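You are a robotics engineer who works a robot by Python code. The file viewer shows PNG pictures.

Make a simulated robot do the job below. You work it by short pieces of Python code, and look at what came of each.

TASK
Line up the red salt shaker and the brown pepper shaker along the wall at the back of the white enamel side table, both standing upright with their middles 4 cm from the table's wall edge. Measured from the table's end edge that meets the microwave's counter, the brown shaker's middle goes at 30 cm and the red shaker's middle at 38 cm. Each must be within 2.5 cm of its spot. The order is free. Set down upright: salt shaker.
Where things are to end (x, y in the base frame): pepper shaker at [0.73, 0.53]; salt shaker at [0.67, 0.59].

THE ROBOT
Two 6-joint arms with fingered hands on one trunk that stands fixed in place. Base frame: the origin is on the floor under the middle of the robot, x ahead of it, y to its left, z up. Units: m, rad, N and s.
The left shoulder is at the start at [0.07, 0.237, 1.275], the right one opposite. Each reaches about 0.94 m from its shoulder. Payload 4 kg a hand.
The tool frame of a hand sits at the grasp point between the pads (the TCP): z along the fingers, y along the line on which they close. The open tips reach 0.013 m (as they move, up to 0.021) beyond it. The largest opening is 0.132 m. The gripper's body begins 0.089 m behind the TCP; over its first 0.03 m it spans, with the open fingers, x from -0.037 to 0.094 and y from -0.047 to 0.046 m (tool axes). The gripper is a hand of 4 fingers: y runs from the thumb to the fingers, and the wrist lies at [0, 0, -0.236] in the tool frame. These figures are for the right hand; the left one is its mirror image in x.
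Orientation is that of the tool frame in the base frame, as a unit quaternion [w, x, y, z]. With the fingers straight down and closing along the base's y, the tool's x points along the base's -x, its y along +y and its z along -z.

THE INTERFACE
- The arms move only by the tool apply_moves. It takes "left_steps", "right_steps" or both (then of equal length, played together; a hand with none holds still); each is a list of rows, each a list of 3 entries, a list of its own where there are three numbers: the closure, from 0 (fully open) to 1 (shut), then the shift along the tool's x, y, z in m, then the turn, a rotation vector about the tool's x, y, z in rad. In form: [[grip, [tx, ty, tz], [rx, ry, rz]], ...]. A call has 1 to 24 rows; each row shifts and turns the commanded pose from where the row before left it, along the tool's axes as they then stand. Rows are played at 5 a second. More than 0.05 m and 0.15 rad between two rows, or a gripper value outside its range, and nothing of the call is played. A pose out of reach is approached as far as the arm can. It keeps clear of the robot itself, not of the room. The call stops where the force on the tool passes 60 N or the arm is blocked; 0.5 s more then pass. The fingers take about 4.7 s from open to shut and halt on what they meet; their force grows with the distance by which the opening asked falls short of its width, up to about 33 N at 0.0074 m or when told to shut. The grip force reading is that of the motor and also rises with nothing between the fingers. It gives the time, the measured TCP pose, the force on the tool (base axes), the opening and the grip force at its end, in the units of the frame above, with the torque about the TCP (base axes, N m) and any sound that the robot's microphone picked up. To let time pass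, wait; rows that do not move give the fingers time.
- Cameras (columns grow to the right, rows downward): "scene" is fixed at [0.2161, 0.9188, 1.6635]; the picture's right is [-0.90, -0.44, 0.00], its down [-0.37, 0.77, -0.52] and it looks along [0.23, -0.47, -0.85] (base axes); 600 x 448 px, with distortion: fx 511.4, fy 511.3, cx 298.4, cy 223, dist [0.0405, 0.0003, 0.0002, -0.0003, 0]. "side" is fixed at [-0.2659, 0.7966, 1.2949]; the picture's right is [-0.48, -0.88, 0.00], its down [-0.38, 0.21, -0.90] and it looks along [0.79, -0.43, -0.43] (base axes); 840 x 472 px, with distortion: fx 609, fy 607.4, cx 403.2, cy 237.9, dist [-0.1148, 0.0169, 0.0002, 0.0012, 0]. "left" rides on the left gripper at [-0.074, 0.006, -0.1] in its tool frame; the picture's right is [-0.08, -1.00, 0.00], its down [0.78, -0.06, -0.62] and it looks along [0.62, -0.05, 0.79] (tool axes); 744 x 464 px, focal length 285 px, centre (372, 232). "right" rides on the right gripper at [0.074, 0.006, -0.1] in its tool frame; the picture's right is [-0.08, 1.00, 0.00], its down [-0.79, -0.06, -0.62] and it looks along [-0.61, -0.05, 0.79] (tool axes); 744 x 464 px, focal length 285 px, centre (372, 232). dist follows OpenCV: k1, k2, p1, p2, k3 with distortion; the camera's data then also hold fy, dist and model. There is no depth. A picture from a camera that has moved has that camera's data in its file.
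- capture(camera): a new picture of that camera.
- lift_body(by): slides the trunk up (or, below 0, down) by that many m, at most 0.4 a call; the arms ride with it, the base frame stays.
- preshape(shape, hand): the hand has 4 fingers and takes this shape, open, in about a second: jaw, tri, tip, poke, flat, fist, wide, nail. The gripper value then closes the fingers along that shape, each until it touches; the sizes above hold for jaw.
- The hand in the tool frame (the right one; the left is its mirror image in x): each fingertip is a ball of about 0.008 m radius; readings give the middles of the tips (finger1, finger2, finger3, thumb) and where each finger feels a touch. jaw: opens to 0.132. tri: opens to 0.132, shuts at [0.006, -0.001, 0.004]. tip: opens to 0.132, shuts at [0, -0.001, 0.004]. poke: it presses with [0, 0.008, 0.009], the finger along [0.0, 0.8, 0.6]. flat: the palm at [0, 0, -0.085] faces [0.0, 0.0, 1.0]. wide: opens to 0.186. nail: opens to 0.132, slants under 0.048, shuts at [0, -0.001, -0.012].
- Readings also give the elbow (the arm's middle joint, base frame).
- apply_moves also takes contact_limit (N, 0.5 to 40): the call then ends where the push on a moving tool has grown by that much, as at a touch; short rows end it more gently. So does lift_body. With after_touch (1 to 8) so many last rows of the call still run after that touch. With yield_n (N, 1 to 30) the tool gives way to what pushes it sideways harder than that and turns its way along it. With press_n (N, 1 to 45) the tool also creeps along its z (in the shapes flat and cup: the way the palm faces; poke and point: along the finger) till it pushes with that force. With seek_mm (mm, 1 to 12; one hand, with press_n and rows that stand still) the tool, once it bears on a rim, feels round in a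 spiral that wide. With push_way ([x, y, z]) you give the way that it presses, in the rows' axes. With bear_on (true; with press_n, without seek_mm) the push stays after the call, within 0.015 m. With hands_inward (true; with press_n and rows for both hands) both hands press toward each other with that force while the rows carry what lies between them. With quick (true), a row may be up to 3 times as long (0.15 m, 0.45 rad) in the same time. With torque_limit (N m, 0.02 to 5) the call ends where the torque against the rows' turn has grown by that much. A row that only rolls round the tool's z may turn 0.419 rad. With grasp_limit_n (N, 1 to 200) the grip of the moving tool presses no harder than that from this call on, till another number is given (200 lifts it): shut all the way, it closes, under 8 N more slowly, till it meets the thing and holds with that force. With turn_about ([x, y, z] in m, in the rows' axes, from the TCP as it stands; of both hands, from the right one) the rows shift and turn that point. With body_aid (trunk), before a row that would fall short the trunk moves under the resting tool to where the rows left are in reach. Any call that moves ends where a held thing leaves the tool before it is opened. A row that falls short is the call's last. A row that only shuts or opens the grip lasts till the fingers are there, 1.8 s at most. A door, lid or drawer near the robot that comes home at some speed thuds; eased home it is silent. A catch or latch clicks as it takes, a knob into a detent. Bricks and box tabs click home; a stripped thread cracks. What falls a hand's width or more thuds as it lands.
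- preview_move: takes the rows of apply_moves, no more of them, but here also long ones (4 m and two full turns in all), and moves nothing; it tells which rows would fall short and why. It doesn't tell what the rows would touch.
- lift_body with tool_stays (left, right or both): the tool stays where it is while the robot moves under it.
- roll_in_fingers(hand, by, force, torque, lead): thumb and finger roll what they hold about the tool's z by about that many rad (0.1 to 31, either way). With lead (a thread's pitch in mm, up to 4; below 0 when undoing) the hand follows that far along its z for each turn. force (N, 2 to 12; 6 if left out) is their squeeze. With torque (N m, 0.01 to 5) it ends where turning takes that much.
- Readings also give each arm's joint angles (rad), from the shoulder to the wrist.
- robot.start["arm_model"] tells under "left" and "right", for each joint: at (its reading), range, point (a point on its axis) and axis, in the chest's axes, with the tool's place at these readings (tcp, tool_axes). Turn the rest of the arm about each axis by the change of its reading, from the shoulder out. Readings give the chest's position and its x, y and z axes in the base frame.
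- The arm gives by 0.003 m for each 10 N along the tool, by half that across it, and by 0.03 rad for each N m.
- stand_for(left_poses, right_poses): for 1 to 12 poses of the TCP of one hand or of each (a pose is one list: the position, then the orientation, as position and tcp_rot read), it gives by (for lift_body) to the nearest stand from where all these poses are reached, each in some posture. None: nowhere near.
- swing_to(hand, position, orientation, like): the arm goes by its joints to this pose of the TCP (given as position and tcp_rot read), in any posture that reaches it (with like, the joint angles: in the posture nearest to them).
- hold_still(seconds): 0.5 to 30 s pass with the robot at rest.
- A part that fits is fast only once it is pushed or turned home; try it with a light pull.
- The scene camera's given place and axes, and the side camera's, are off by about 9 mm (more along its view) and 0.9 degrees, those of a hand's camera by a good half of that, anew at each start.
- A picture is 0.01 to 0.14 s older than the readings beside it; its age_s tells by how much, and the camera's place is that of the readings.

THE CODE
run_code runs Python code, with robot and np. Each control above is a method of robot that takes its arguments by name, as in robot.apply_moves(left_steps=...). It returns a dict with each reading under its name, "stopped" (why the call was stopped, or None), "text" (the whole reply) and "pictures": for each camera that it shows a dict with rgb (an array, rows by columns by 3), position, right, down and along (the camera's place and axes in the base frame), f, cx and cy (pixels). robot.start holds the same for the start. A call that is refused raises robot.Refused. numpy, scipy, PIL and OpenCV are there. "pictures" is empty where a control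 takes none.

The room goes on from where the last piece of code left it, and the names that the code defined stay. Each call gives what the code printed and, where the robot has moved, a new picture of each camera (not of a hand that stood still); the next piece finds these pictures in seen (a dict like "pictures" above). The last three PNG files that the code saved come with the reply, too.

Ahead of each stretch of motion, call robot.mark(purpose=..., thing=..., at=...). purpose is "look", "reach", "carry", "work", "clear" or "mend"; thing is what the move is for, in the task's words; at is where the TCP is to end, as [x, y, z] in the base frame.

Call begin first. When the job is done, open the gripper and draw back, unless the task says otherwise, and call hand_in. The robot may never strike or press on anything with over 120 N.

Request:
begin()

```text
The code runs in /workdir/runs/start0.
time: 0.0
left_position: [0.3764, 0.3876, 1.0363]
left_tcp_rot: [0.001, 0.0, 1.0, 0.0]
left_wrist_force: [0.2, 0.0, -0.4]
left_wrist_torque: [0.0, 0.02, 0.01]
left_finger_gap: 0.132
left_grasp_force: 0.0
left_shape: jaw
left_fingertips: [[-0.0223, 0.0738, 0.0054], [0.0002, 0.0732, 0.0055], [0.0236, 0.0744, 0.0043], [0.0008, -0.0766, 0.0039]]
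left_joint angles: [0.049, 1.459, 0.0, 2.309, -1.621, 1.681, -0.833]
left_elbow: [0.104, 0.5924, 1.2332]
right_position: [0.6598, -0.4518, 0.9724]
right_tcp_rot: [-0.001, 0.0, 1.0, 0.0]
right_wrist_force: [-0.6, -0.5, -0.3]
right_wrist_torque: [0.01, -0.01, 0.01]
right_finger_gap: 0.1318
right_grasp_force: 0.0
right_shape: jaw
right_fingertips: [[0.023, 0.0743, 0.0055], [0.0006, 0.0744, 0.0045], [-0.0226, 0.0738, 0.0047], [-0.0002, -0.0748, 0.0039]]
right_joint angles: [0.894, 0.407, 0.0, 1.084, 0.276, -2.005, -1.777]
right_elbow: [0.3458, -0.3776, 1.095]
trunk travel left (down, up): [-0.757, 0.183]
chest position: [0.001, 0.0003, 1.274]
chest axes: [[1.0, 0.0, -0.0003], [0.0, 1.0, -0.0001], [0.0003, 0.0001, 1.0]]
at 0 s; pictures: scene, right, left, side
```

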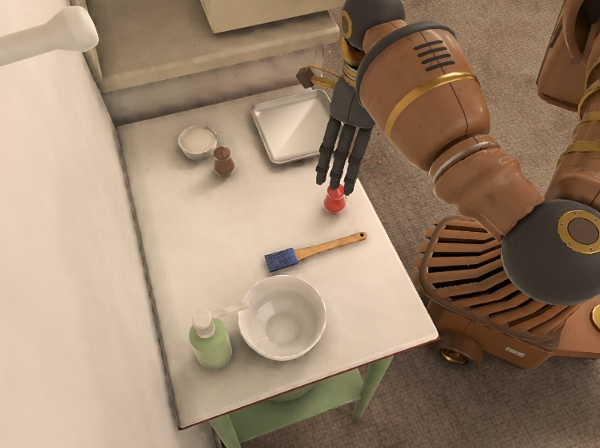

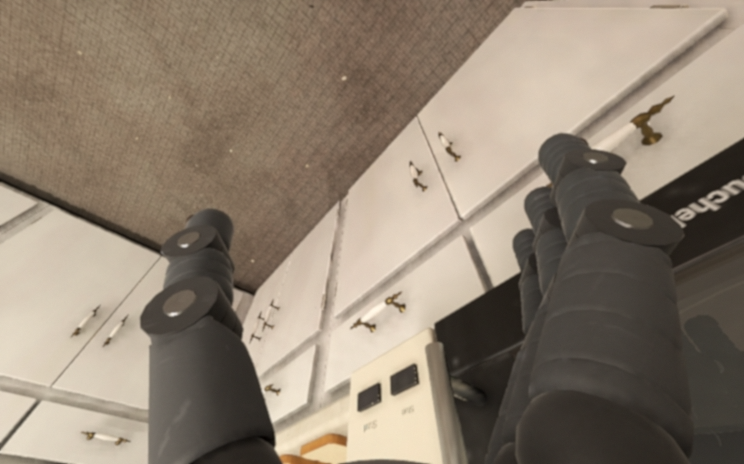

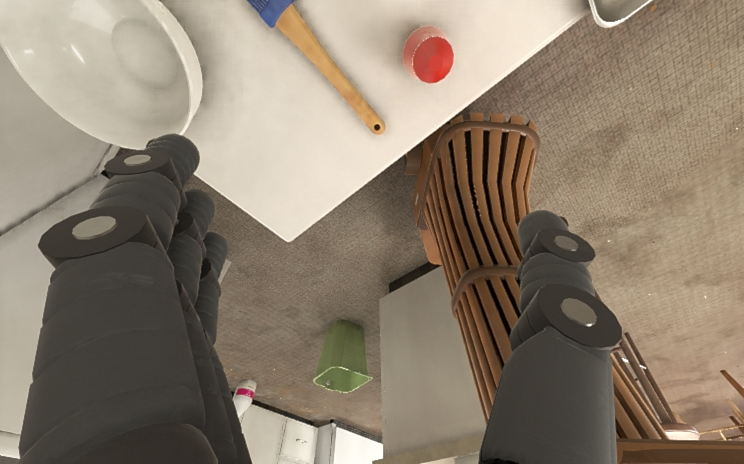

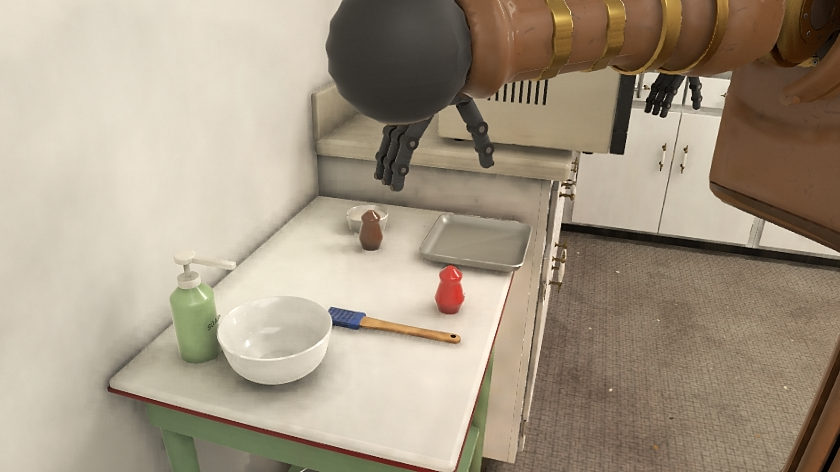

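```python
import cv2, json
from PIL import Image
P=robot.start['pictures']
for k,v in P.items():
    print(k,{a:(b if a!='rgb' else b.shape) for a,b in v.items()})
print({k:v for k,v in robot.start.items() if k not in('pictures','text')})
def up(p,name,box,s):
    im=Image.fromarray(p['rgb']).crop(box); im=im.resize((im.width*s,im.height*s),Image.BICUBIC); im.save(name)
up(P['scene'],'a.png',(100,70,460,448),3)
up(P['side'],'b.png',(300,170,560,360),5)
up(P['left'],'c.png',(250,0,660,260),3)
```

```text
scene {'position': array([0.2161, 0.9188, 1.6635]), 'right': array([-0.9   , -0.4359,  0.    ]), 'down': array([-0.3712,  0.7664, -0.5243]), 'along': array([ 0.2286, -0.4718, -0.8515]), 'f': 511.4, 'cx': 298.4, 'cy': 223.0, 'fy': 511.3, 'dist': array([ 0.0405,  0.0003,  0.0002, -0.0003,  0.    ]), 'model': 'radial', 'age_s': 0.094, 'rgb': (448, 600, 3)}
right {'position': array([ 0.5865, -0.4474,  1.0723]), 'right': array([7.79e-02, 9.97e-01, 7.00e-04]), 'down': array([ 0.7857, -0.0618,  0.6156]), 'along': array([ 0.6137, -0.0474, -0.7881]), 'f': 284.8, 'cx': 372.0, 'cy': 232.0, 'age_s': 0.046, 'rgb': (464, 744, 3)}
left {'position': array([0.4496, 0.3922, 1.1374]), 'right': array([ 0.077 , -0.997 , -0.0013]), 'down': array([-0.7862, -0.0616,  0.6149]), 'along': array([-0.6132, -0.0464, -0.7886]), 'f': 284.8, 'cx': 372.0, 'cy': 232.0, 'age_s': 0.02, 'rgb': (464, 744, 3)}
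side {'position': array([-0.2659,  0.7966,  1.2949]), 'right': array([-0.4767, -0.879 ,  0.    ]), 'down': array([-0.381 ,  0.2067, -0.9012]), 'along': array([ 0.7922, -0.4296, -0.4335]), 'f': 609.0, 'cx': 403.2, 'cy': 237.9, 'fy': 607.4, 'dist': array([-0.1148,  0.0169,  0.0002,  0.0012,  0.    ]), 'model': 'radial', 'age_s': 0.048, 'rgb': (472, 840, 3)}
{'stopped': None, 'time': 0.0, 'left_position': [0.3764, 0.3876, 1.0363], 'left_tcp_rot': [0.001, 0.0, 1.0, 0.0], 'left_wrist_force': [0.2, 0.0, -0.4], 'left_wrist_torque': [0.0, 0.02, 0.01], 'left_finger_gap': 0.132, 'left_grasp_force': 0.0, 'left_shape': 'jaw', 'left_fingertips': [[-0.0223, 0.0738, 0.0054], [0.0002, 0.0732, 0.0055], [0.0236, 0.0744, 0.0043], [0.0008, -0.0766, 0.0039]], 'left_joint angles': [0.049, 1.459, 0.0, 2.309, -1.621, 1.681, -0.833], 'left_elbow': [0.104, 0.5924, 1.2332], 'right_position': [0.6598, -0.4518, 0.9724], 'right_tcp_rot': [-0.001, 0.0, 1.0, 0.0], 'right_wrist_force': [-0.6, -0.5, -0.3], 'right_wrist_torque': [0.01, -0.01, 0.01], 'right_finger_gap': 0.1318, 'right_grasp_force': 0.0, 'right_shape': 'jaw', 'right_fingertips': [[0.023, 0.0743, 0.0055], [0.0006, 0.0744, 0.0045], [-0.0226, 0.0738, 0.0047], [-0.0002, -0.0748, 0.0039]], 'right_joint angles': [0.894, 0.407, 0.0, 1.084, 0.276, -2.005, -1.777], 'right_elbow': [0.3458, -0.3776, 1.095], 'trunk travel left (down, up)': [-0.757, 0.183], 'chest position': [0.001, 0.0003, 1.274], 'chest axes': [[1.0, 0.0, -0.0003], [0.0, 1.0, -0.0001], [0.0003, 0.0001, 1.0]], 'arm_model': {'left': {'at': [0.048, 1.45979, 0.0, 2.3089, -1.62054, 1.68093, -0.83287], 'range': [[-1.15192, 2.96706], [-0.40143, 2.56563], [0.0, 0.0], [0.03491, 2.51327], [-2.86234, 2.86234], [-2.00713, 2.00713], [-3.00197, 3.00197]], 'point': [[0.0696, 0.1637, 0.0003], [0.0696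, 0.2366, 0.0003], [0.0702, 0.3435, -0.0116], [0.1028, 0.5928, -0.0378], [0.2043, 0.5427, -0.0273], [0.3751, 0.3874, -0.0018], [0.3751, 0.3874, -0.0568]], 'axis': [[0.0, -1.0, -0.0001], [0.9988, 0.0, 0.0483], [0.0, 0.0, 0.0], [0.048, -0.1107, -0.9927], [-0.7353, 0.6687, -0.1101], [0.6728, 0.7398, 0.0002], [-0.0003, 0.0, 1.0]], 'slides': [False, False, False, False, False, False, False], 'tcp': [0.3751, 0.3874, -0.2381], 'tool_axes': [[-1.0, 0.0, -0.0003], [0.0, 1.0, 0.0], [0.0003, 0.0, -1.0]]}, 'right': {'at': [0.89448, 0.40596, 0.0, 1.08402, 0.27559, -2.00451, -1.77605], 'range': [[-1.15192, 2.96706], [-0.40143, 2.56563], [0.0, 0.0], [0.03491, 2.51327], [-2.86234, 2.86234], [-2.00713, 2.00713], [-3.00197, 3.00197]], 'point': [[0.0696, -0.1638, 0.0003], [0.0696, -0.2368, 0.0003], [0.1467, -0.2792, -0.0615], [0.346, -0.3783, -0.1814], [0.4538, -0.4094, -0.1627], [0.6601, -0.4523, -0.065], [0.6601, -0.4524, -0.12]], 'axis': [[0.0, -1.0, -0.0001], [-0.6257, 0.0, -0.7801], [0.0, 0.0, 0.0], [-0.3081, -0.9187, 0.247], [0.8883, -0.1848, 0.4205], [-0.2037, -0.979, 0.0002], [0.0002, -0.0003, -1.0]], 'slides': [False, False, False, False, False, False, False], 'tcp': [0.6602, -0.4524, -0.3014], 'tool_axes': [[-1.0, -0.0001, -0.0002], [-0.0001, 1.0, -0.0003], [0.0002, -0.0003, -1.0]]}}}
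at 0 s; pictures: a.png, b.png, c.png
```

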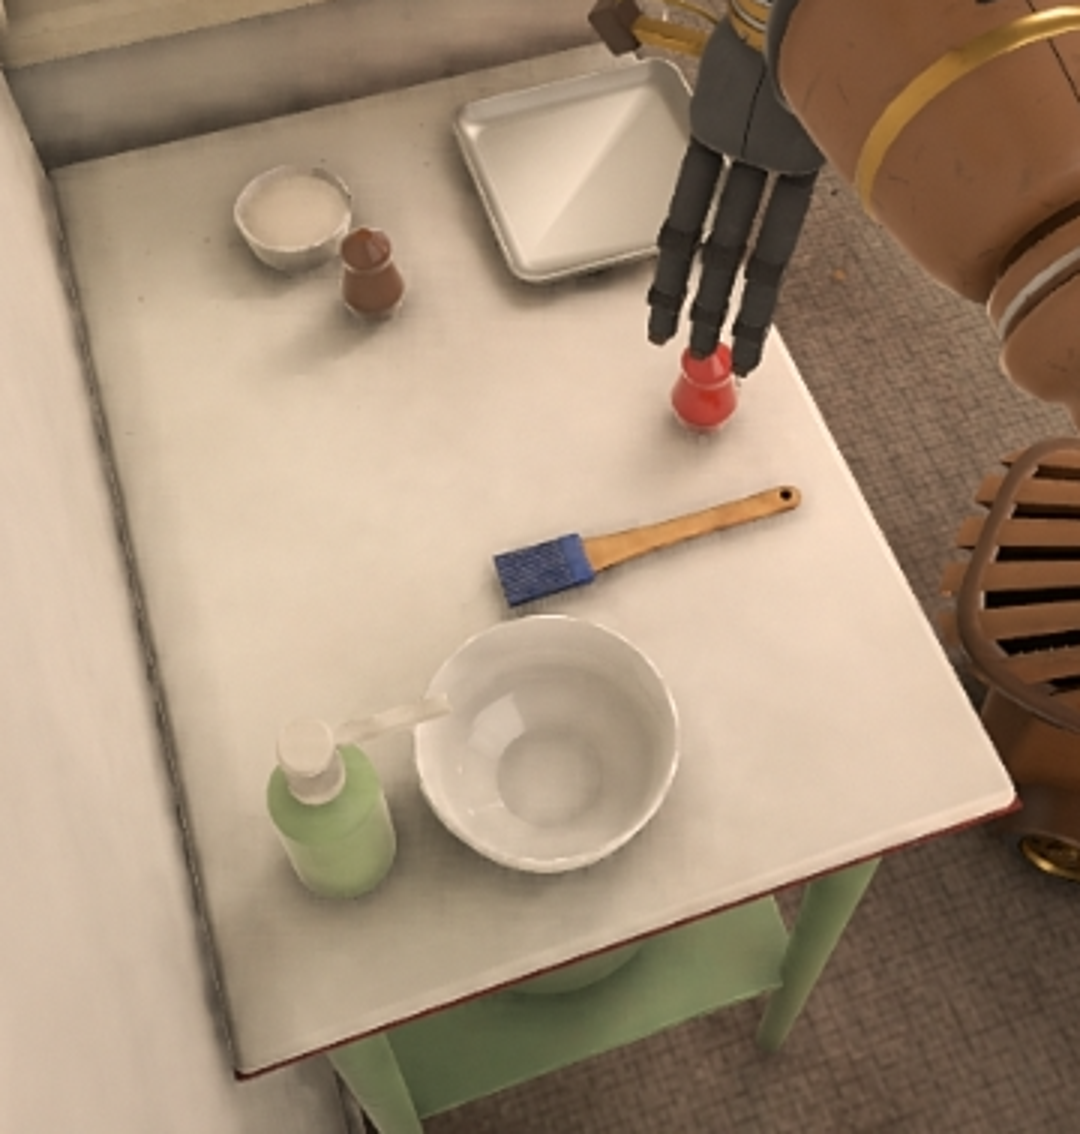

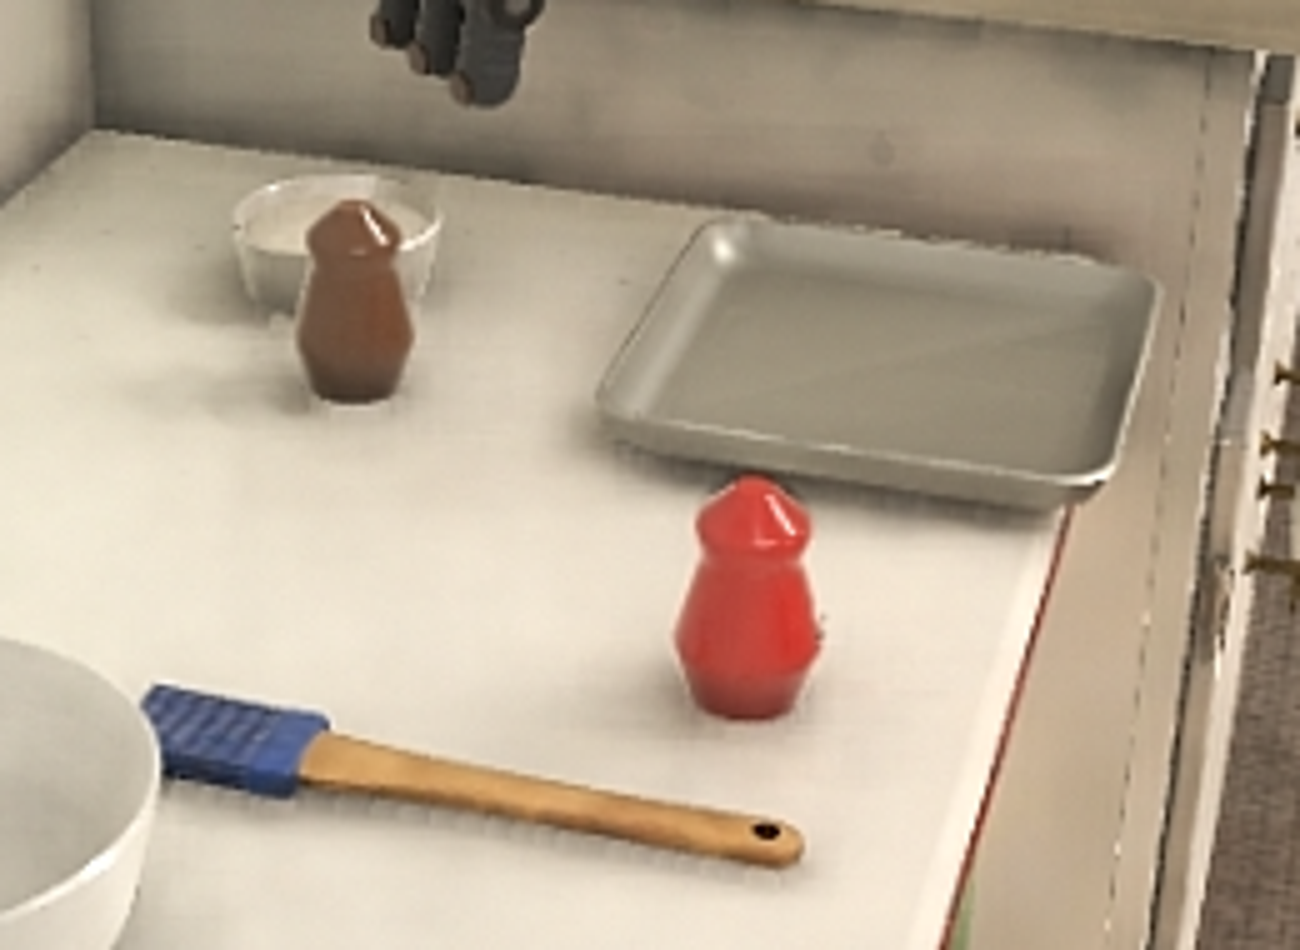

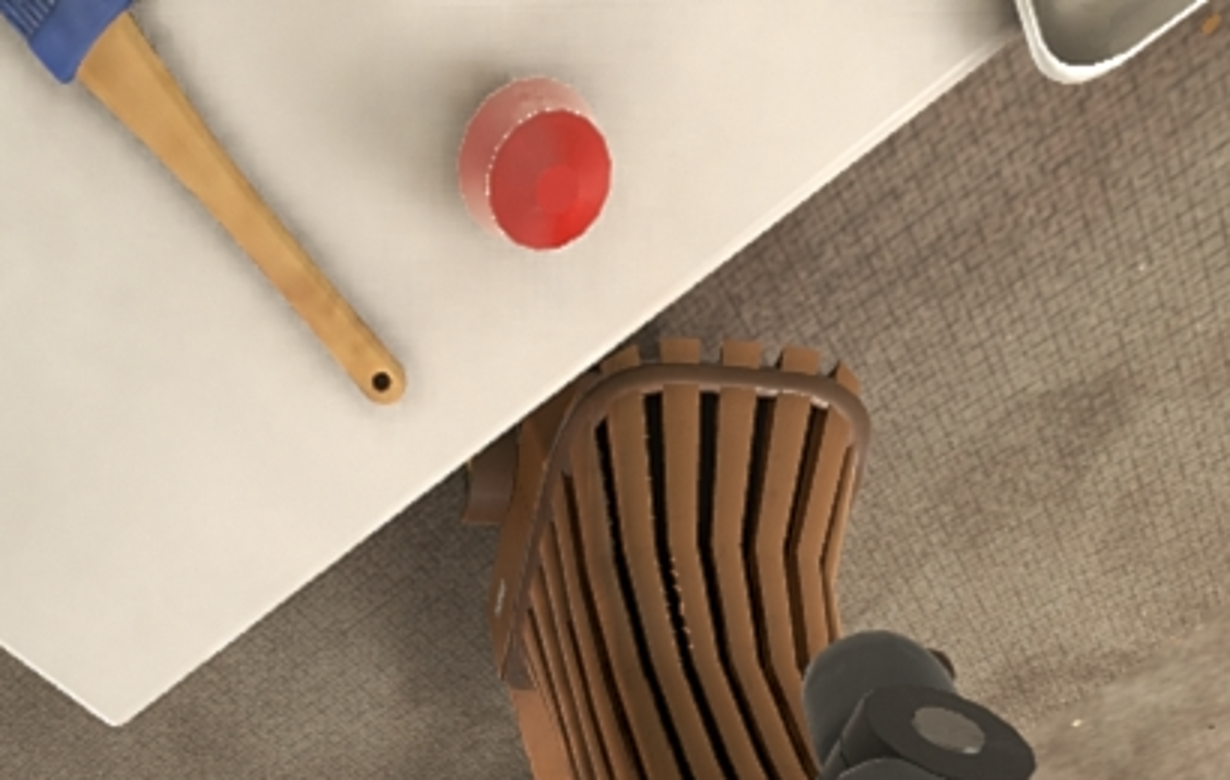

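```python
def ray(p,uv):
    K=np.array([[p['f'],0,p['cx']],[0,p.get('fy',p['f']),p['cy']],[0,0,1]])
    d=np.array(p.get('dist',np.zeros(5)),float)
    x,y=cv2.undistortPoints(np.array([[uv]],float),K,d)[0,0]
    r=x*np.array(p['right'])+y*np.array(p['down'])+np.array(p['along'])
    return np.array(p['position']),r/np.linalg.norm(r)
def proj(p,X):
    K=np.array([[p['f'],0,p['cx']],[0,p.get('fy',p['f']),p['cy']],[0,0,1]])
    d=np.array(p.get('dist',np.zeros(5)),float)
    X=np.atleast_2d(X)-p['position']
    C=X@np.array([p['right'],p['down'],p['along']]).T
    return cv2.projectPoints(C,np.zeros(3),np.zeros(3),K,d)[0][:,0]
def tri(rays):
    A=np.zeros((3,3));b=np.zeros(3)
    for o,r in rays:
        M=np.eye(3)-np.outer(r,r);A+=M;b+=M@o
    X=np.linalg.solve(A,b)
    return X,[round(float(np.linalg.norm(np.cross(X-o,r))),4) for o,r in rays]
def onz(p,uv,z):
    o,r=ray(p,uv);return o+r*(z-o[2])/r[2]
sc=lambda x,y:(100+x/3-.5,70+y/3-.5); sd=lambda x,y:(300+x/5-.5,170+y/5-.5); lf=lambda x,y:(250+x/3-.5,y/3-.5)
F={'hole':dict(scene=sc(786,494),side=sd(767,831),left=lf(381,381)),
'redtop':dict(side=sd(753,481),left=lf(556,189)),
'browntop':dict(scene=sc(366,236),side=sd(355,204)),
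'wallcounter':dict(scene=sc(50,172),side=sd(92,130)),
'near':dict(scene=sc(1016,800),left=lf(118,725)),
'wallnear':dict(scene=sc(238,1072),side=(109,385)),
'brushcorner':dict(scene=sc(594,577),side=sd(297,777),left=lf(66,82)),
}
np.set_printoptions(precision=4,suppress=True)
for k,v in F.items(): print(k,*tri([ray(P[c],uv) for c,uv in v.items()]))
from scipy.spatial.transform import Rotation as Rot
def Rq(q): return Rot.from_quat([q[1],q[2],q[3],q[0]]).as_matrix()
def qR(R):
    q=Rot.from_matrix(R).as_quat(); return [q[3],q[0],q[1],q[2]]
s=robot.start
tips=np.array(s['left_position'])+np.array(s['left_fingertips'])@Rq(s['left_tcp_rot']).T
print(tips)
for c in('scene','side','left'): print(c,proj(P[c],tips))
for c,box,n in(('scene',(280,150,400,240),'a.png'),('side',(360,110,520,210),'b.png')):
    S=8
    im=np.array(Image.fromarray(P[c]['rgb']).crop(box).resize(((box[2]-box[0])*S,(box[3]-box[1])*S),Image.BICUBIC))
    for u in proj(P[c],tips): cv2.circle(im,(int((u[0]+.5-box[0])*S),int((u[1]+.5-box[1])*S)),4,(0,255,0),-1)
    Image.fromarray(im).save(n)
```

```text
hole [0.3354 0.3866 0.7812] [0.0123, 0.0078, 0.0084]
redtop [0.4197 0.3391 0.8536] [0.0037, 0.0037]
browntop [0.6489 0.3743 0.8621] [0.0072, 0.0072]
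wallcounter [0.9331 0.3726 0.7898] [0.0104, 0.0104]
near [0.1206 0.517  0.75  ] [0.0043, 0.0043]
wallnear [0.4594 0.8538 0.7817] [0.0085, 0.0085]
brushcorner [0.4245 0.4987 0.7815] [0.0128, 0.0091, 0.0063]
[[0.3987 0.4614 1.0309]
 [0.3762 0.4608 1.0308]
 [0.3528 0.462  1.032 ]
 [0.3756 0.311  1.0324]]
scene [[320.9102 167.3032]
 [334.3062 172.1187]
 [348.0213 177.5374]
 [370.7131 107.3545]]
side [[386.0275 172.5163]
 [394.5474 177.7856]
 [402.5349 182.7913]
 [491.61   159.0872]]
left [[186.8593 156.407 ]
 [204.794  204.6795]
 [214.7296 246.2292]
 [534.7406 228.9978]]
at 0 s; pictures: a.png, b.png
```

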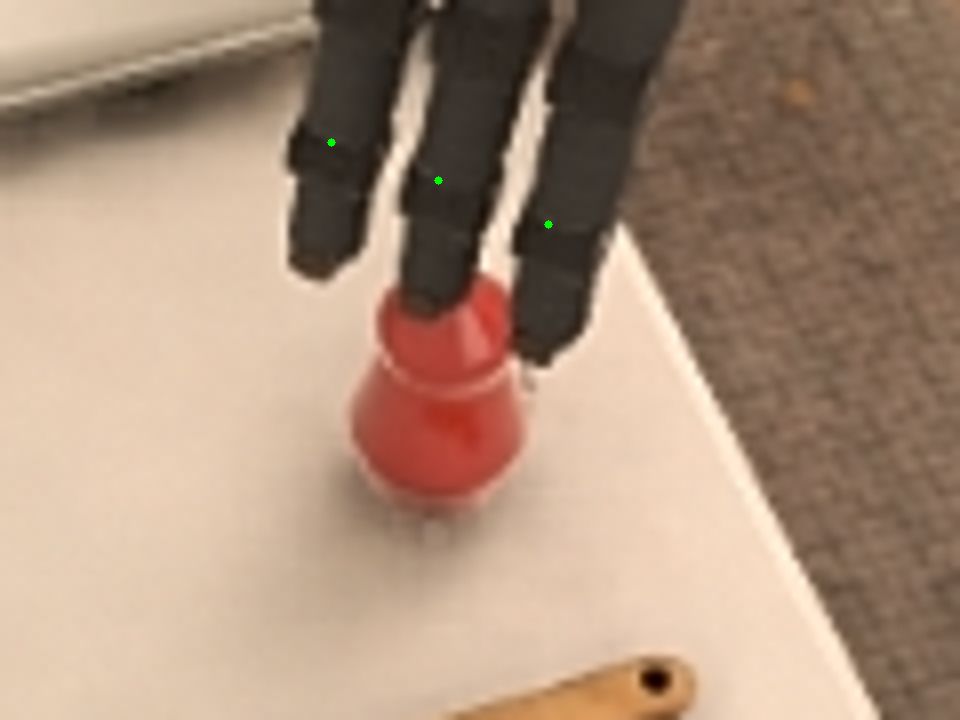

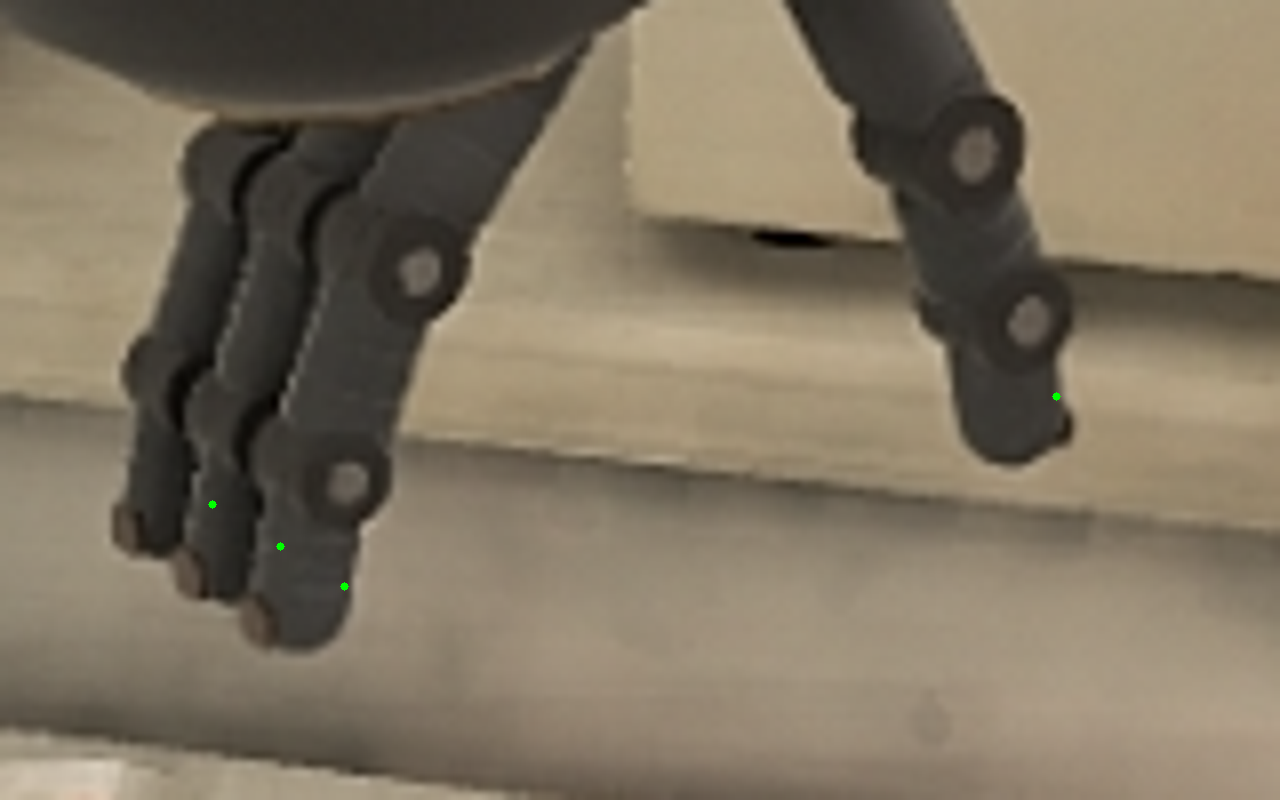

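```python
rt=np.array(s['right_position'])+np.array(s['right_fingertips'])@Rq(s['right_tcp_rot']).T
def show(p,box,S,n,pts=None):
    im=np.array(Image.fromarray(p['rgb']).crop(box).resize(((box[2]-box[0])*S,(box[3]-box[1])*S),Image.BICUBIC))
    if pts is not None:
        for u in proj(p,pts): cv2.circle(im,(int((u[0]+.5-box[0])*S),int((u[1]+.5-box[1])*S)),3,(0,255,0),-1)
    Image.fromarray(im).save(n)
show(P['side'],(630,70,720,130),10,'a.png',rt)
show(P['left'],(120,110,620,310),3,'b.png',tips)
show(P['side'],(90,230,520,472),3,'c.png')
```

```text
at 0 s; pictures: a.png, b.png, c.png
```

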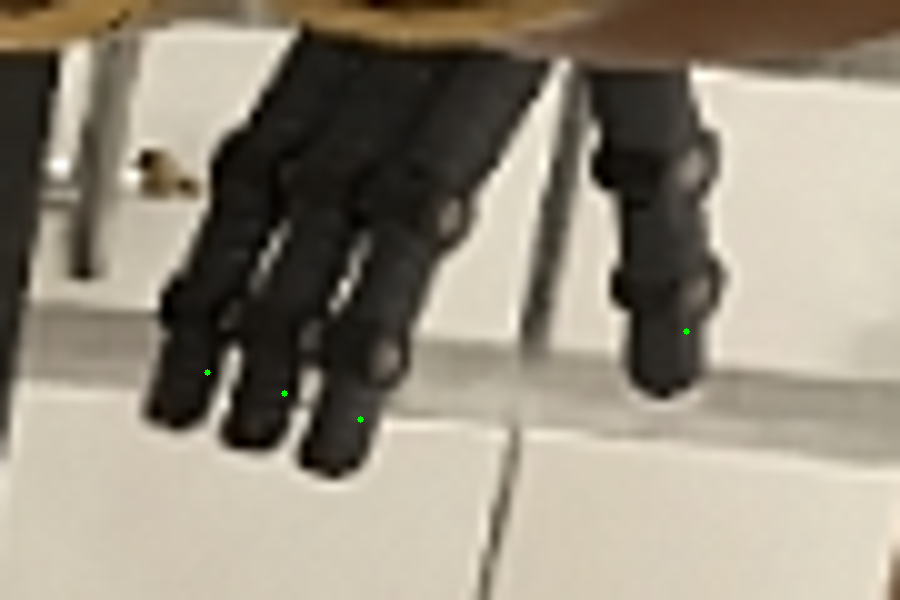

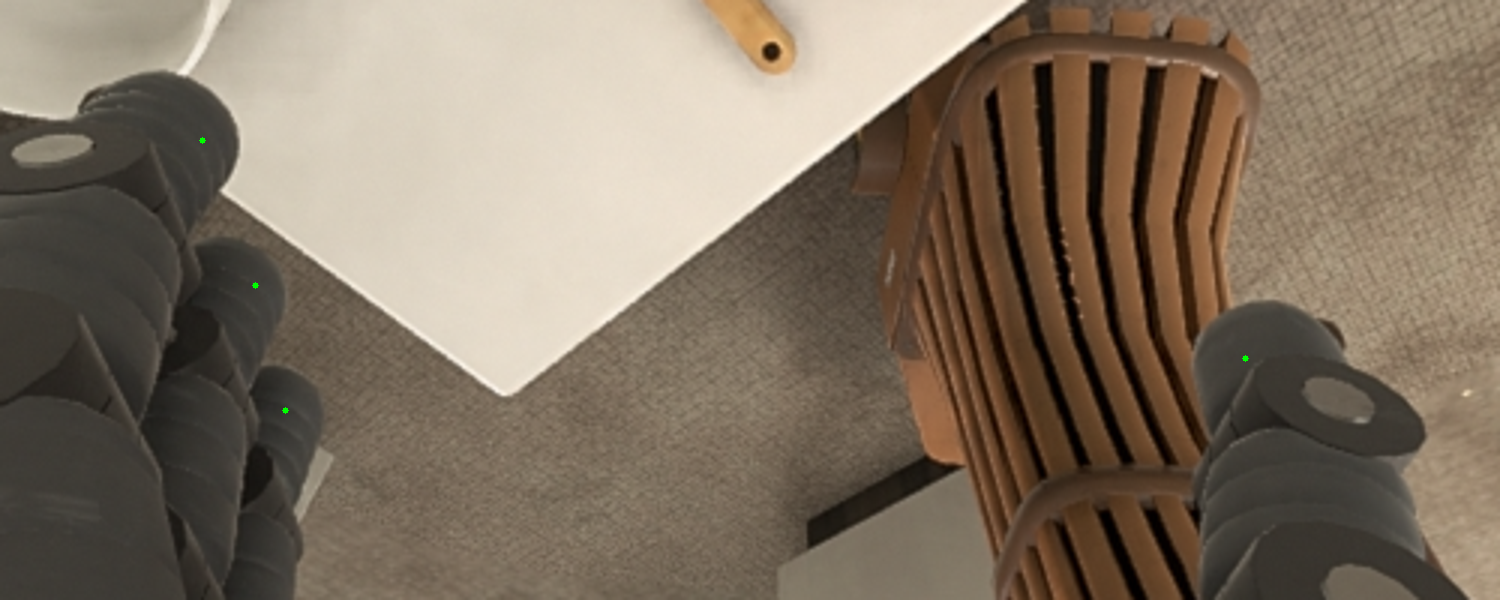

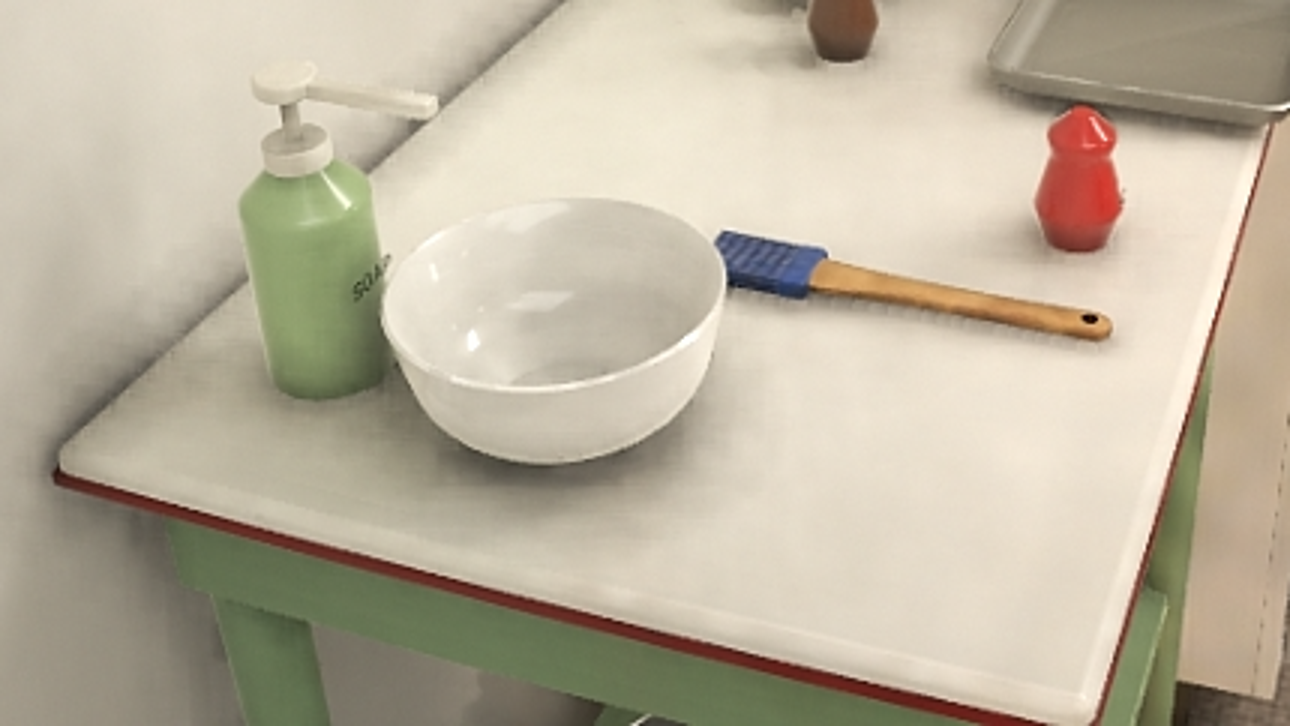

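```python
from scipy.optimize import least_squares
Z=lambda box,S:(lambda x,y:(box[0]+x/S-.5,box[1]+y/S-.5))
z1=Z((280,150),8);z2=Z((360,110),8);z3=Z((630,70),10);z4=Z((120,110),3);z5=Z((90,230),3)
known=[('scene',tips[0],z1(324,243),1),('scene',tips[1],z1(436,282),1),('scene',tips[2],z1(548,326),1),
('side',tips[0],z2(160,515),1),('side',tips[1],z2(225,560),1),('side',tips[2],z2(302,604),1),('side',tips[3],z2(1008,417),1),
('side',rt[2],z3(181,398),1),('side',rt[1],z3(254,420),1),('side',rt[0],z3(334,444),1),('side',rt[3],z3(665,363),1),
('left',tips[0],z4(165,145),4),('left',tips[1],z4(228,296),4),('left',tips[2],z4(275,412),4),('left',tips[3],z4(1270,373),4)]
F={'hole':dict(scene=sc(786,494),side=sd(767,831),left=lf(381,381)),
'redtop':dict(side=sd(753,482),left=lf(556,189)),
'browntop':dict(scene=sc(366,236),side=sd(355,205)),
'redwide':dict(scene=z1(438,425),side=sd(748,640),left=lf(535,160)),
'brownwide':dict(scene=sc(373,285),side=sd(355,337)),
'redcorner':dict(scene=sc(238,1077),side=z5(55,477)),
'brushcorner':dict(scene=sc(594,573),side=sd(297,775),left=lf(66,82)),
'brushc2':dict(scene=sc(579,534),side=sd(328,717)),
'brushc3':dict(scene=sc(494,555),side=sd(157,686)),
'nozzle':dict(scene=sc(447,705),side=z5(436,100)),
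'pump':dict(scene=sc(305,743),side=z5(283,74)),
}
names=list(F)
# table corners: (a along wall from counter, b from the wall)
TC=[('scene',0,0,sc(50,172)),('side',0,0,sd(92,130)),('scene',1,1,sc(1014,797)),('left',1,1,lf(118,725)),('side',1,1,z5(1092,705)),('side',1,0,z5(60,452)),('scene',1,0,sc(240,1068))]
TE=[('left',1,lf(1010,40)),('left',1,lf(650,322)),('scene',1,sc(776,330)),('side',1,sd(1055,520)),('scene',0,sc(150,640)),('side',0,z5(565,0))]
def adj(p,v):
    q=dict(p);R=Rot.from_rotvec(v[3:]).as_matrix()
    A=np.array([p['right'],p['down'],p['along']]).T
    q['position']=p['position']+A@v[:3]
    B=A@R
    q['right'],q['down'],q['along']=B.T
    return q
cams=['scene','side','left']
def tab(t,a,b):
    u=np.array([np.cos(t[3]),np.sin(t[3]),0]);n=np.array([-u[1],u[0],0])
    return t[:3]+a*u+b*n
def res(x):
    C={c:adj(P[c],x[6*i:6*i+6]) for i,c in enumerate(cams)}
    t=x[18:24];X=x[24:].reshape(-1,3);r=[]
    for i,c in enumerate(cams):
        k=.55 if c=='left' else 1
        r+=list(x[6*i:6*i+3]/(np.array([.005,.005,.008])*k))+list(x[6*i+3:6*i+6]/(.01*k))
    for c,Xk,uv,sg in known: r+=list((proj(C[c],Xk)[0]-uv)/sg)
    for n,Xn in zip(names,X):
        for c,uv in F[n].items(): r+=list((proj(C[c],Xn)[0]-uv)/.8)
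    for c,a,b,uv in TC: r+=list((proj(C[c],tab(t,a*t[4],b*t[5]))[0]-uv)/1.5)
    for c,b,uv in TE:
        p=onz(C[c],uv,t[2]);n=np.array([-np.sin(t[3]),np.cos(t[3]),0]);r.append(((p-t[:3])@n-b*t[5])/.003)
    return np.array(r)
x0=np.r_[np.zeros(18),.933,.373,.77,2.35,.68,.48,np.array([tri([ray(P[c],uv) for c,uv in F[n].items()])[0] for n in names]).ravel()]
sol=least_squares(res,x0,loss='soft_l1')
x=sol.x;print(sol.cost,x[:18].reshape(3,6),x[18:24])
cov=np.linalg.inv(sol.jac.T@sol.jac);sg=np.sqrt(np.diag(cov));print(sg[18:24])
for n,Xn,e in zip(names,x[24:].reshape(-1,3),sg[24:].reshape(-1,3)):print(n,Xn,e)
print(np.round(res(x),1))
T=x[18:24];print(tab(T,.30,.04),tab(T,.38,.04))
CAL={c:x[6*i:6*i+6] for i,c in enumerate(cams)}
```

```text
13.644546986320373 [[ 0.0009 -0.0033  0.0039  0.0211 -0.0001 -0.0009]
 [ 0.0071 -0.0029 -0.0012 -0.0008  0.0009 -0.0072]
 [ 0.0002 -0.002   0.0057 -0.0057  0.0016  0.0006]] [0.9638 0.345  0.7783 2.3569 0.6972 0.4719]
[0.0067 0.0044 0.0029 0.0041 0.007  0.0039]
hole [0.3374 0.3776 0.7894] [0.0016 0.0014 0.0023]
redtop [0.4155 0.3365 0.8566] [0.0014 0.0014 0.002 ]
browntop [0.6675 0.3501 0.8558] [0.0041 0.0027 0.0033]
redwide [0.4165 0.334  0.7986] [0.0017 0.0016 0.0025]
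brownwide [0.6703 0.3495 0.8005] [0.0044 0.0029 0.0038]
redcorner [0.4705 0.8415 0.7665] [0.0035 0.0032 0.0037]
brushcorner [0.4253 0.4875 0.7914] [0.0017 0.0013 0.0024]
brushc2 [0.4475 0.4657 0.7921] [0.0027 0.002  0.0031]
brushc3 [0.4906 0.504  0.7905] [0.003  0.0021 0.0033]
nozzle [0.4266 0.6564 0.935 ] [0.0028 0.0026 0.0024]
pump [0.4792 0.7094 0.9367] [0.0027 0.0024 0.0023]
[ 0.2 -0.7  0.5  2.1 -0.  -0.1  1.4 -0.6 -0.1 -0.1  0.1 -0.7  0.1 -0.7
  1.3 -1.   0.3  0.1  0.5  0.1 -0.1  0.1 -0.3  0.1  0.9  0.3  1.1  0.
 -0.7 -0.4  0.8 -0.3 -0.1 -0.   0.2 -0.  -0.2  0.2 -0.5 -0.3  0.3 -0.5
  0.1 -0.4 -1.   0.7 -0.4 -0.6 -0.2  0.6 -0.1 -0.2  0.3  0.1 -0.2  0.
  0.1  0.1 -0.   0.1  0.  -0.  -0.1 -1.   0.4  0.2 -0.4 -0.1 -0.1  0.2
  0.2 -0.1 -0.   0.   0.  -0.   0.4  0.4 -0.9 -0.4  0.4 -0.  -0.   0.
  0.  -0.  -0.2  0.4  0.3 -0.2  0.5 -2.1 -1.   0.5 -0.2  0.6  0.5 -0.2
  0.  -0.5 -0.3  0.5  0.4 -1.2 -0.1  1.  -0.2 -0.  -0.4  0.5 -0.5 -0.5
  0.   0.4 -0.1  0.4 -0.1 -0.9]
[0.7233 0.5287 0.7783] [0.6667 0.5852 0.7783]
at 0 s; pictures: none, as the robot has not moved
```

```python
C={c:adj(P[c],CAL[c]) for c in cams}
def t2(**k): return tri([ray(C[c],uv) for c,uv in k.items()])
sb=t2(scene=sc(294,208),side=sd(338,222));print('small bowl rim',sb,np.linalg.norm(onz(C['scene'],sc(234,210),sb[0][2])-sb[0]))
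bb=t2(scene=sc(547,742),side=z5(555,292));print('big bowl rim',bb,np.linalg.norm(onz(C['scene'],sc(679,742),bb[0][2])-bb[0]))
print('tray',t2(scene=sc(522,280),side=sd(600,410)),t2(scene=sc(457,108),side=sd(712,222)))
u=np.array([np.cos(T[3]),np.sin(T[3]),0]);n=np.array([-u[1],u[0],0])
for uv in[(80,28),(0,48)]:
    o,r=ray(C['scene'],uv)
    for b in(0,.05,.1): print('wall thing',b,o+r*((b-(o-T[:3])@n)/(r@n)))
prof=[(0,.0175),(.022,.023),(.054,.015),(.062,.018),(.078,.006)]
def rings(c,z0=T[2]):
    a=np.linspace(0,2*np.pi,24,endpoint=False)
    return np.vstack([np.c_[c[0]+r*np.cos(a),c[1]+r*np.sin(a),np.full(24,z0+h)] for h,r in prof])
RED=np.array([.416,.335]);BR=np.array([.669,.350])
show(C['side'],(340,195,490,325),8,'a.png',np.vstack([rings(RED),rings(BR)]))
show(C['side'],(425,258,475,320),16,'b.png')
def RT(yaw,tilt):
    yaw,tilt=np.radians([yaw,tilt]);w=np.array([np.cos(yaw),np.sin(yaw),0]);k=np.array([0,0,1.])
    z=np.sin(tilt)*w-np.cos(tilt)*k;y=np.cross(k,w);return np.c_[np.cross(y,z),y,z]
AM=s['arm_model']['left']
def fk(q,chest=np.array(s['chest position'])):
    R=np.eye(3);t=np.zeros(3);pts=[]
    for i in range(7):
        p=np.array(AM['point'][i]);a=np.array(AM['axis'][i]);pts.append(R@p+t+chest)
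        Ri=Rot.from_rotvec(a*(q[i]-AM['at'][i])).as_matrix()
        t=t+R@(p-Ri@p);R=R@Ri
    return R@np.array(AM['tcp'])+t+chest,R@np.array(AM['tool_axes']).T,pts
def ik(p,R,q0):
    f=lambda q:np.r_[fk(q)[0]-p,.3*Rot.from_matrix(fk(q)[1]@R.T).as_rotvec(),q[2]]
    o=least_squares(f,q0);return o.x,o.cost
q0=np.array(s['left_joint angles'])
for nm,p,yaws in(('br',[*BR,.832],(0,15,30,45)),('brT',[.726,.53,.832],(35,45)),('red',[*RED,.832],(0,20,45)),('redT',[.669,.587,.832],(35,45))):
    for yw in yaws:
        q,c=ik(np.array(p),RT(yw,40),q0);pts=fk(q)[2]
        print(nm,yw,q.round(2),round(c,6),'elbow',pts[3],'wrist',pts[5])
```

```text
small bowl rim (array([0.7557, 0.3164, 0.8081]), [0.0, 0.0]) 0.04390464178973322
big bowl rim (array([0.3888, 0.6235, 0.85  ]), [0.001, 0.001]) 0.07383162022729153
tray (array([0.5767, 0.2968, 0.799 ]), [0.0001, 0.0001]) (array([0.7003, 0.171 , 0.802 ]), [0.0025, 0.0025])
wall thing 0 [1.0257 0.2832 0.9796]
wall thing 0.05 [0.7019 0.5359 1.2529]
wall thing 0.1 [0.3781 0.7886 1.5262]
wall thing 0 [0.6211 0.6872 1.3583]
wall thing 0.05 [0.4594 0.7781 1.4799]
wall thing 0.1 [0.2977 0.8689 1.6015]
br 0 [ 0.23  0.31  0.    1.61 -2.84  1.15 -1.56] 0.0 elbow [0.1802 0.345  0.9491] wrist [0.5172 0.35   1.0131]
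br 15 [ 0.25  0.2  -0.    1.62 -3.13  1.2  -1.29] 0.0 elbow [0.1869 0.3081 0.9414] wrist [0.5223 0.3107 1.0131]
br 30 [ 0.29  0.1   0.    1.58 -3.39  1.26 -1.04] 0.0 elbow [0.2021 0.2715 0.9412] wrist [0.5375 0.2741 1.0131]
br 45 [ 0.36  0.01  0.    1.49 -3.61  1.34 -0.8 ] 0.0 elbow [0.2247 0.2418 0.9492] wrist [0.5616 0.2426 1.0131]
brT 35 [ 0.53  0.39  0.    1.12 -3.12  1.05 -1.06] 0.0 elbow [0.2656 0.3747 1.0052] wrist [0.6016 0.4429 1.0131]
brT 45 [ 0.58  0.34 -0.    1.07 -3.29  1.11 -0.87] 0.0 elbow [0.2819 0.3576 1.0093] wrist [0.6186 0.4226 1.0131]
red 0 [-0.57  0.71  0.    2.31 -2.91  0.98 -1.02] 0.0 elbow [-0.0507  0.47    1.0286] wrist [0.2642 0.335  1.0131]
red 20 [-0.48  0.32 -0.    2.33 -3.23  1.23 -0.98] 0.0 elbow [-0.0585  0.3503  0.9582] wrist [0.2733 0.2831 1.0131]
red 45 [-0.35 -0.06  0.    2.27 -3.66  1.38 -0.86] 0.0 elbow [-0.0233  0.2164  0.9276] wrist [0.3086 0.2276 1.0131]
redT 35 [ 0.37  0.56 -0.    1.26 -2.94  1.05 -1.05] 0.0 elbow [0.2092 0.4288 1.0034] wrist [0.5446 0.4999 1.0131]
redT 45 [ 0.42  0.51 -0.    1.24 -3.11  1.13 -0.87] 0.0 elbow [0.2259 0.4108 1.0003] wrist [0.5616 0.4796 1.0131]
at 0 s; pictures: a.png, b.png
```

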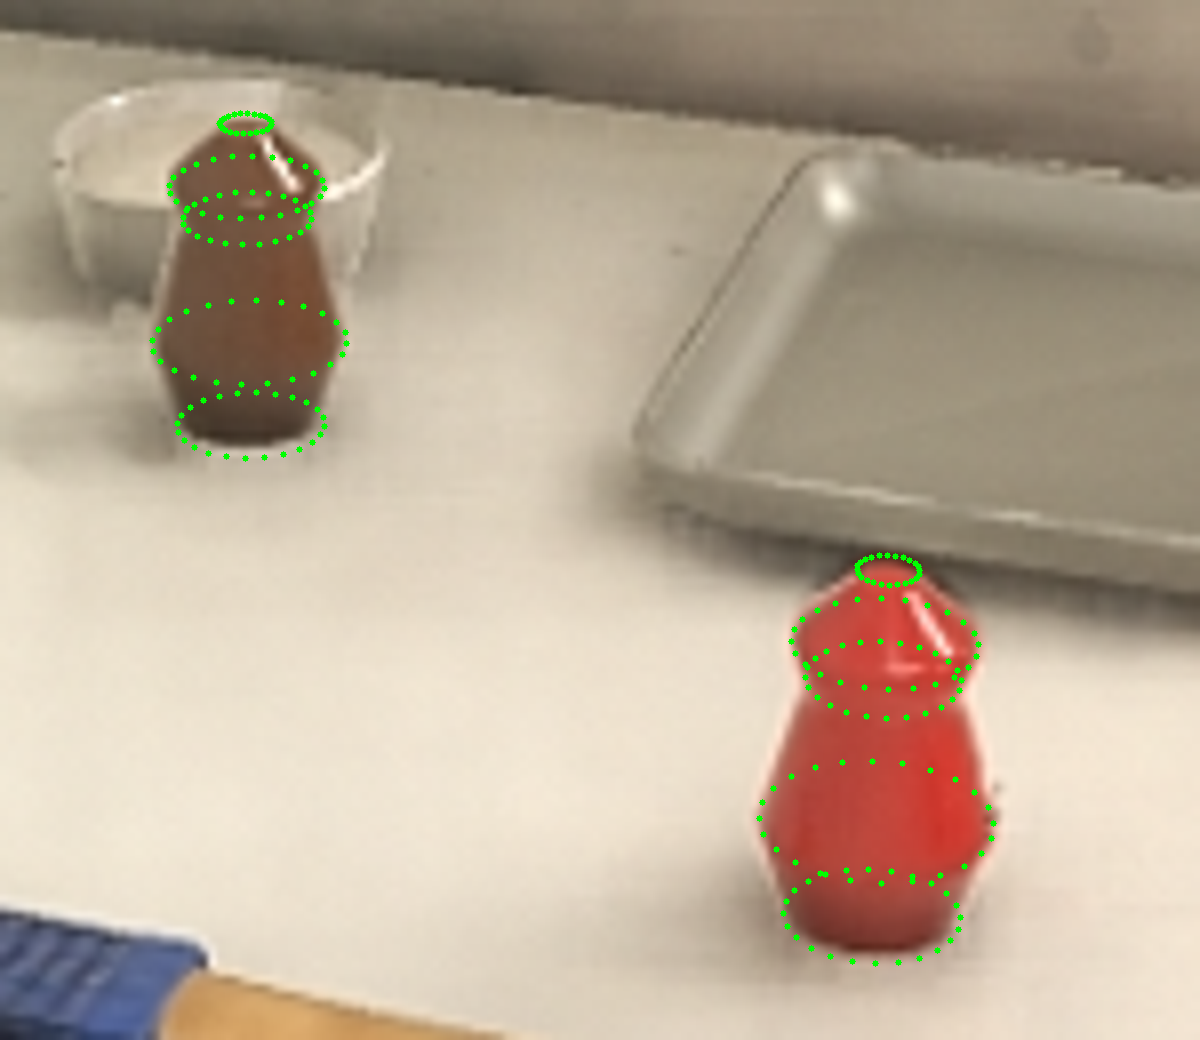

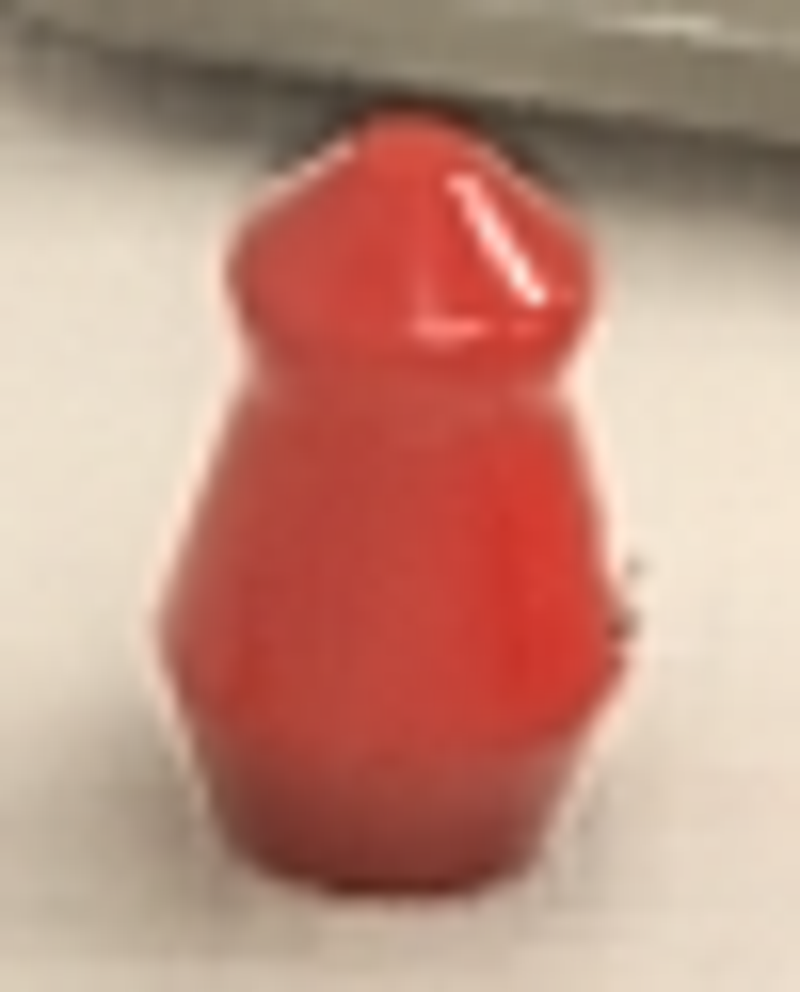

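```python
Rb=RT(15,40);pre=np.array([*BR,.830])-.12*Rb[:,2]
q1,c=ik(pre,Rb,np.array([.25,.2,0,1.62,0,-1.2,1.85]));print(pre,q1,c)
for a in np.linspace(0,1,11):
    p,R,pts=fk(q0+(q1-q0)*a)
    d=(pre-fk(q0)[0]);d/=np.linalg.norm(d)
    print(round(a,1),p,'wall',round((p-T[:3])@n,3),'counter',round((p-T[:3])@u,3),'off',round(np.linalg.norm(np.cross(p-pre,d)),3),'wrist',pts[5],'elb',pts[3])
for nm,p,yw in(('br',[*BR,.835],15),('brT',[.726,.53,.835],45),('red',[*RED,.835],10),('redpre',np.array([*RED,.835])-.1*RT(10,40)[:,2],10),('redT',[.669,.587,.835],45)):
    q,c=ik(np.array(p),RT(yw,40),q1);pts=fk(q)[2]
    print(nm,yw,q.round(2),round(c,6),'elbow',pts[3],'wrist',pts[5])
```

```text
[0.5945 0.33   0.9219] [ 0.1419  0.2367  0.      2.0474  0.037  -1.5163  1.892 ] 1.069680793046652e-25
0.0 [0.3764 0.3876 1.0361] wall 0.385 counter 0.446 off 0.0 wrist [0.3761 0.3877 1.2724] elb [0.1039 0.5931 1.236 ]
0.1 [0.4146 0.2874 1.0459] wall 0.429 counter 0.348 off 0.095 wrist [0.3826 0.3915 1.2556] elb [0.1067 0.5855 1.1932]
0.2 [0.4552 0.2125 1.0999] wall 0.453 counter 0.266 off 0.186 wrist [0.3893 0.3927 1.2378] elb [0.1103 0.5728 1.1518]
0.3 [0.4985 0.1824 1.1766] wall 0.444 counter 0.214 off 0.262 wrist [0.3962 0.3911 1.2192] elb [0.1145 0.5551 1.1122]
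0.4 [0.5435 0.2022 1.2471] wall 0.398 counter 0.196 off 0.314 wrist [0.4033 0.3865 1.2002] elb [0.1193 0.5326 1.0752]
0.5 [0.5872 0.2604 1.2846] wall 0.326 counter 0.207 off 0.336 wrist [0.4107 0.3787 1.1812] elb [0.1244 0.5057 1.0413]
0.6 [0.6244 0.3333 1.2728] wall 0.248 counter 0.232 off 0.326 wrist [0.4181 0.3676 1.1627] elb [0.1299 0.4748 1.011 ]
0.7 [0.649  0.393  1.2113] wall 0.189 counter 0.257 off 0.285 wrist [0.4257 0.3532 1.1452] elb [0.1354 0.4403 0.9847]
0.8 [0.6548 0.4165 1.1152] wall 0.168 counter 0.269 off 0.213 wrist [0.4332 0.3355 1.1291] elb [0.1409 0.4028 0.9629]
0.9 [0.637  0.3936 1.0098] wall 0.197 counter 0.266 off 0.115 wrist [0.4406 0.3146 1.1148] elb [0.1461 0.3629 0.9459]
1.0 [0.5945 0.33   0.9219] wall 0.272 counter 0.251 off 0.0 wrist [0.4478 0.2907 1.103 ] elb [0.151  0.321  0.9339]
br 15 [ 0.25  0.2  -0.    1.63  0.02 -1.21  1.85] 0.0 elbow [0.1875 0.3086 0.9417] wrist [0.5223 0.3107 1.016 ]
brT 45 [ 0.58  0.35 -0.    1.07 -0.14 -1.12  2.27] 0.0 elbow [0.2818 0.3582 1.0095] wrist [0.6186 0.4226 1.016 ]
red 10 [-0.53  0.52 -0.    2.34  0.08 -1.13  2.16] 0.0 elbow [-0.0584  0.4153  0.9898] wrist [0.2664 0.3086 1.016 ]
redpre 10 [-0.76  0.98 -0.    2.65  0.04 -1.24  2.66] 0.0 elbow [-0.0437  0.535   1.1085] wrist [0.2031 0.2975 1.0926]
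redT 45 [ 0.42  0.51  0.    1.24  0.04 -1.14  2.27] 0.0 elbow [0.2258 0.4116 1.0008] wrist [0.5616 0.4796 1.016 ]
at 0 s; pictures: none, as the robot has not moved
```

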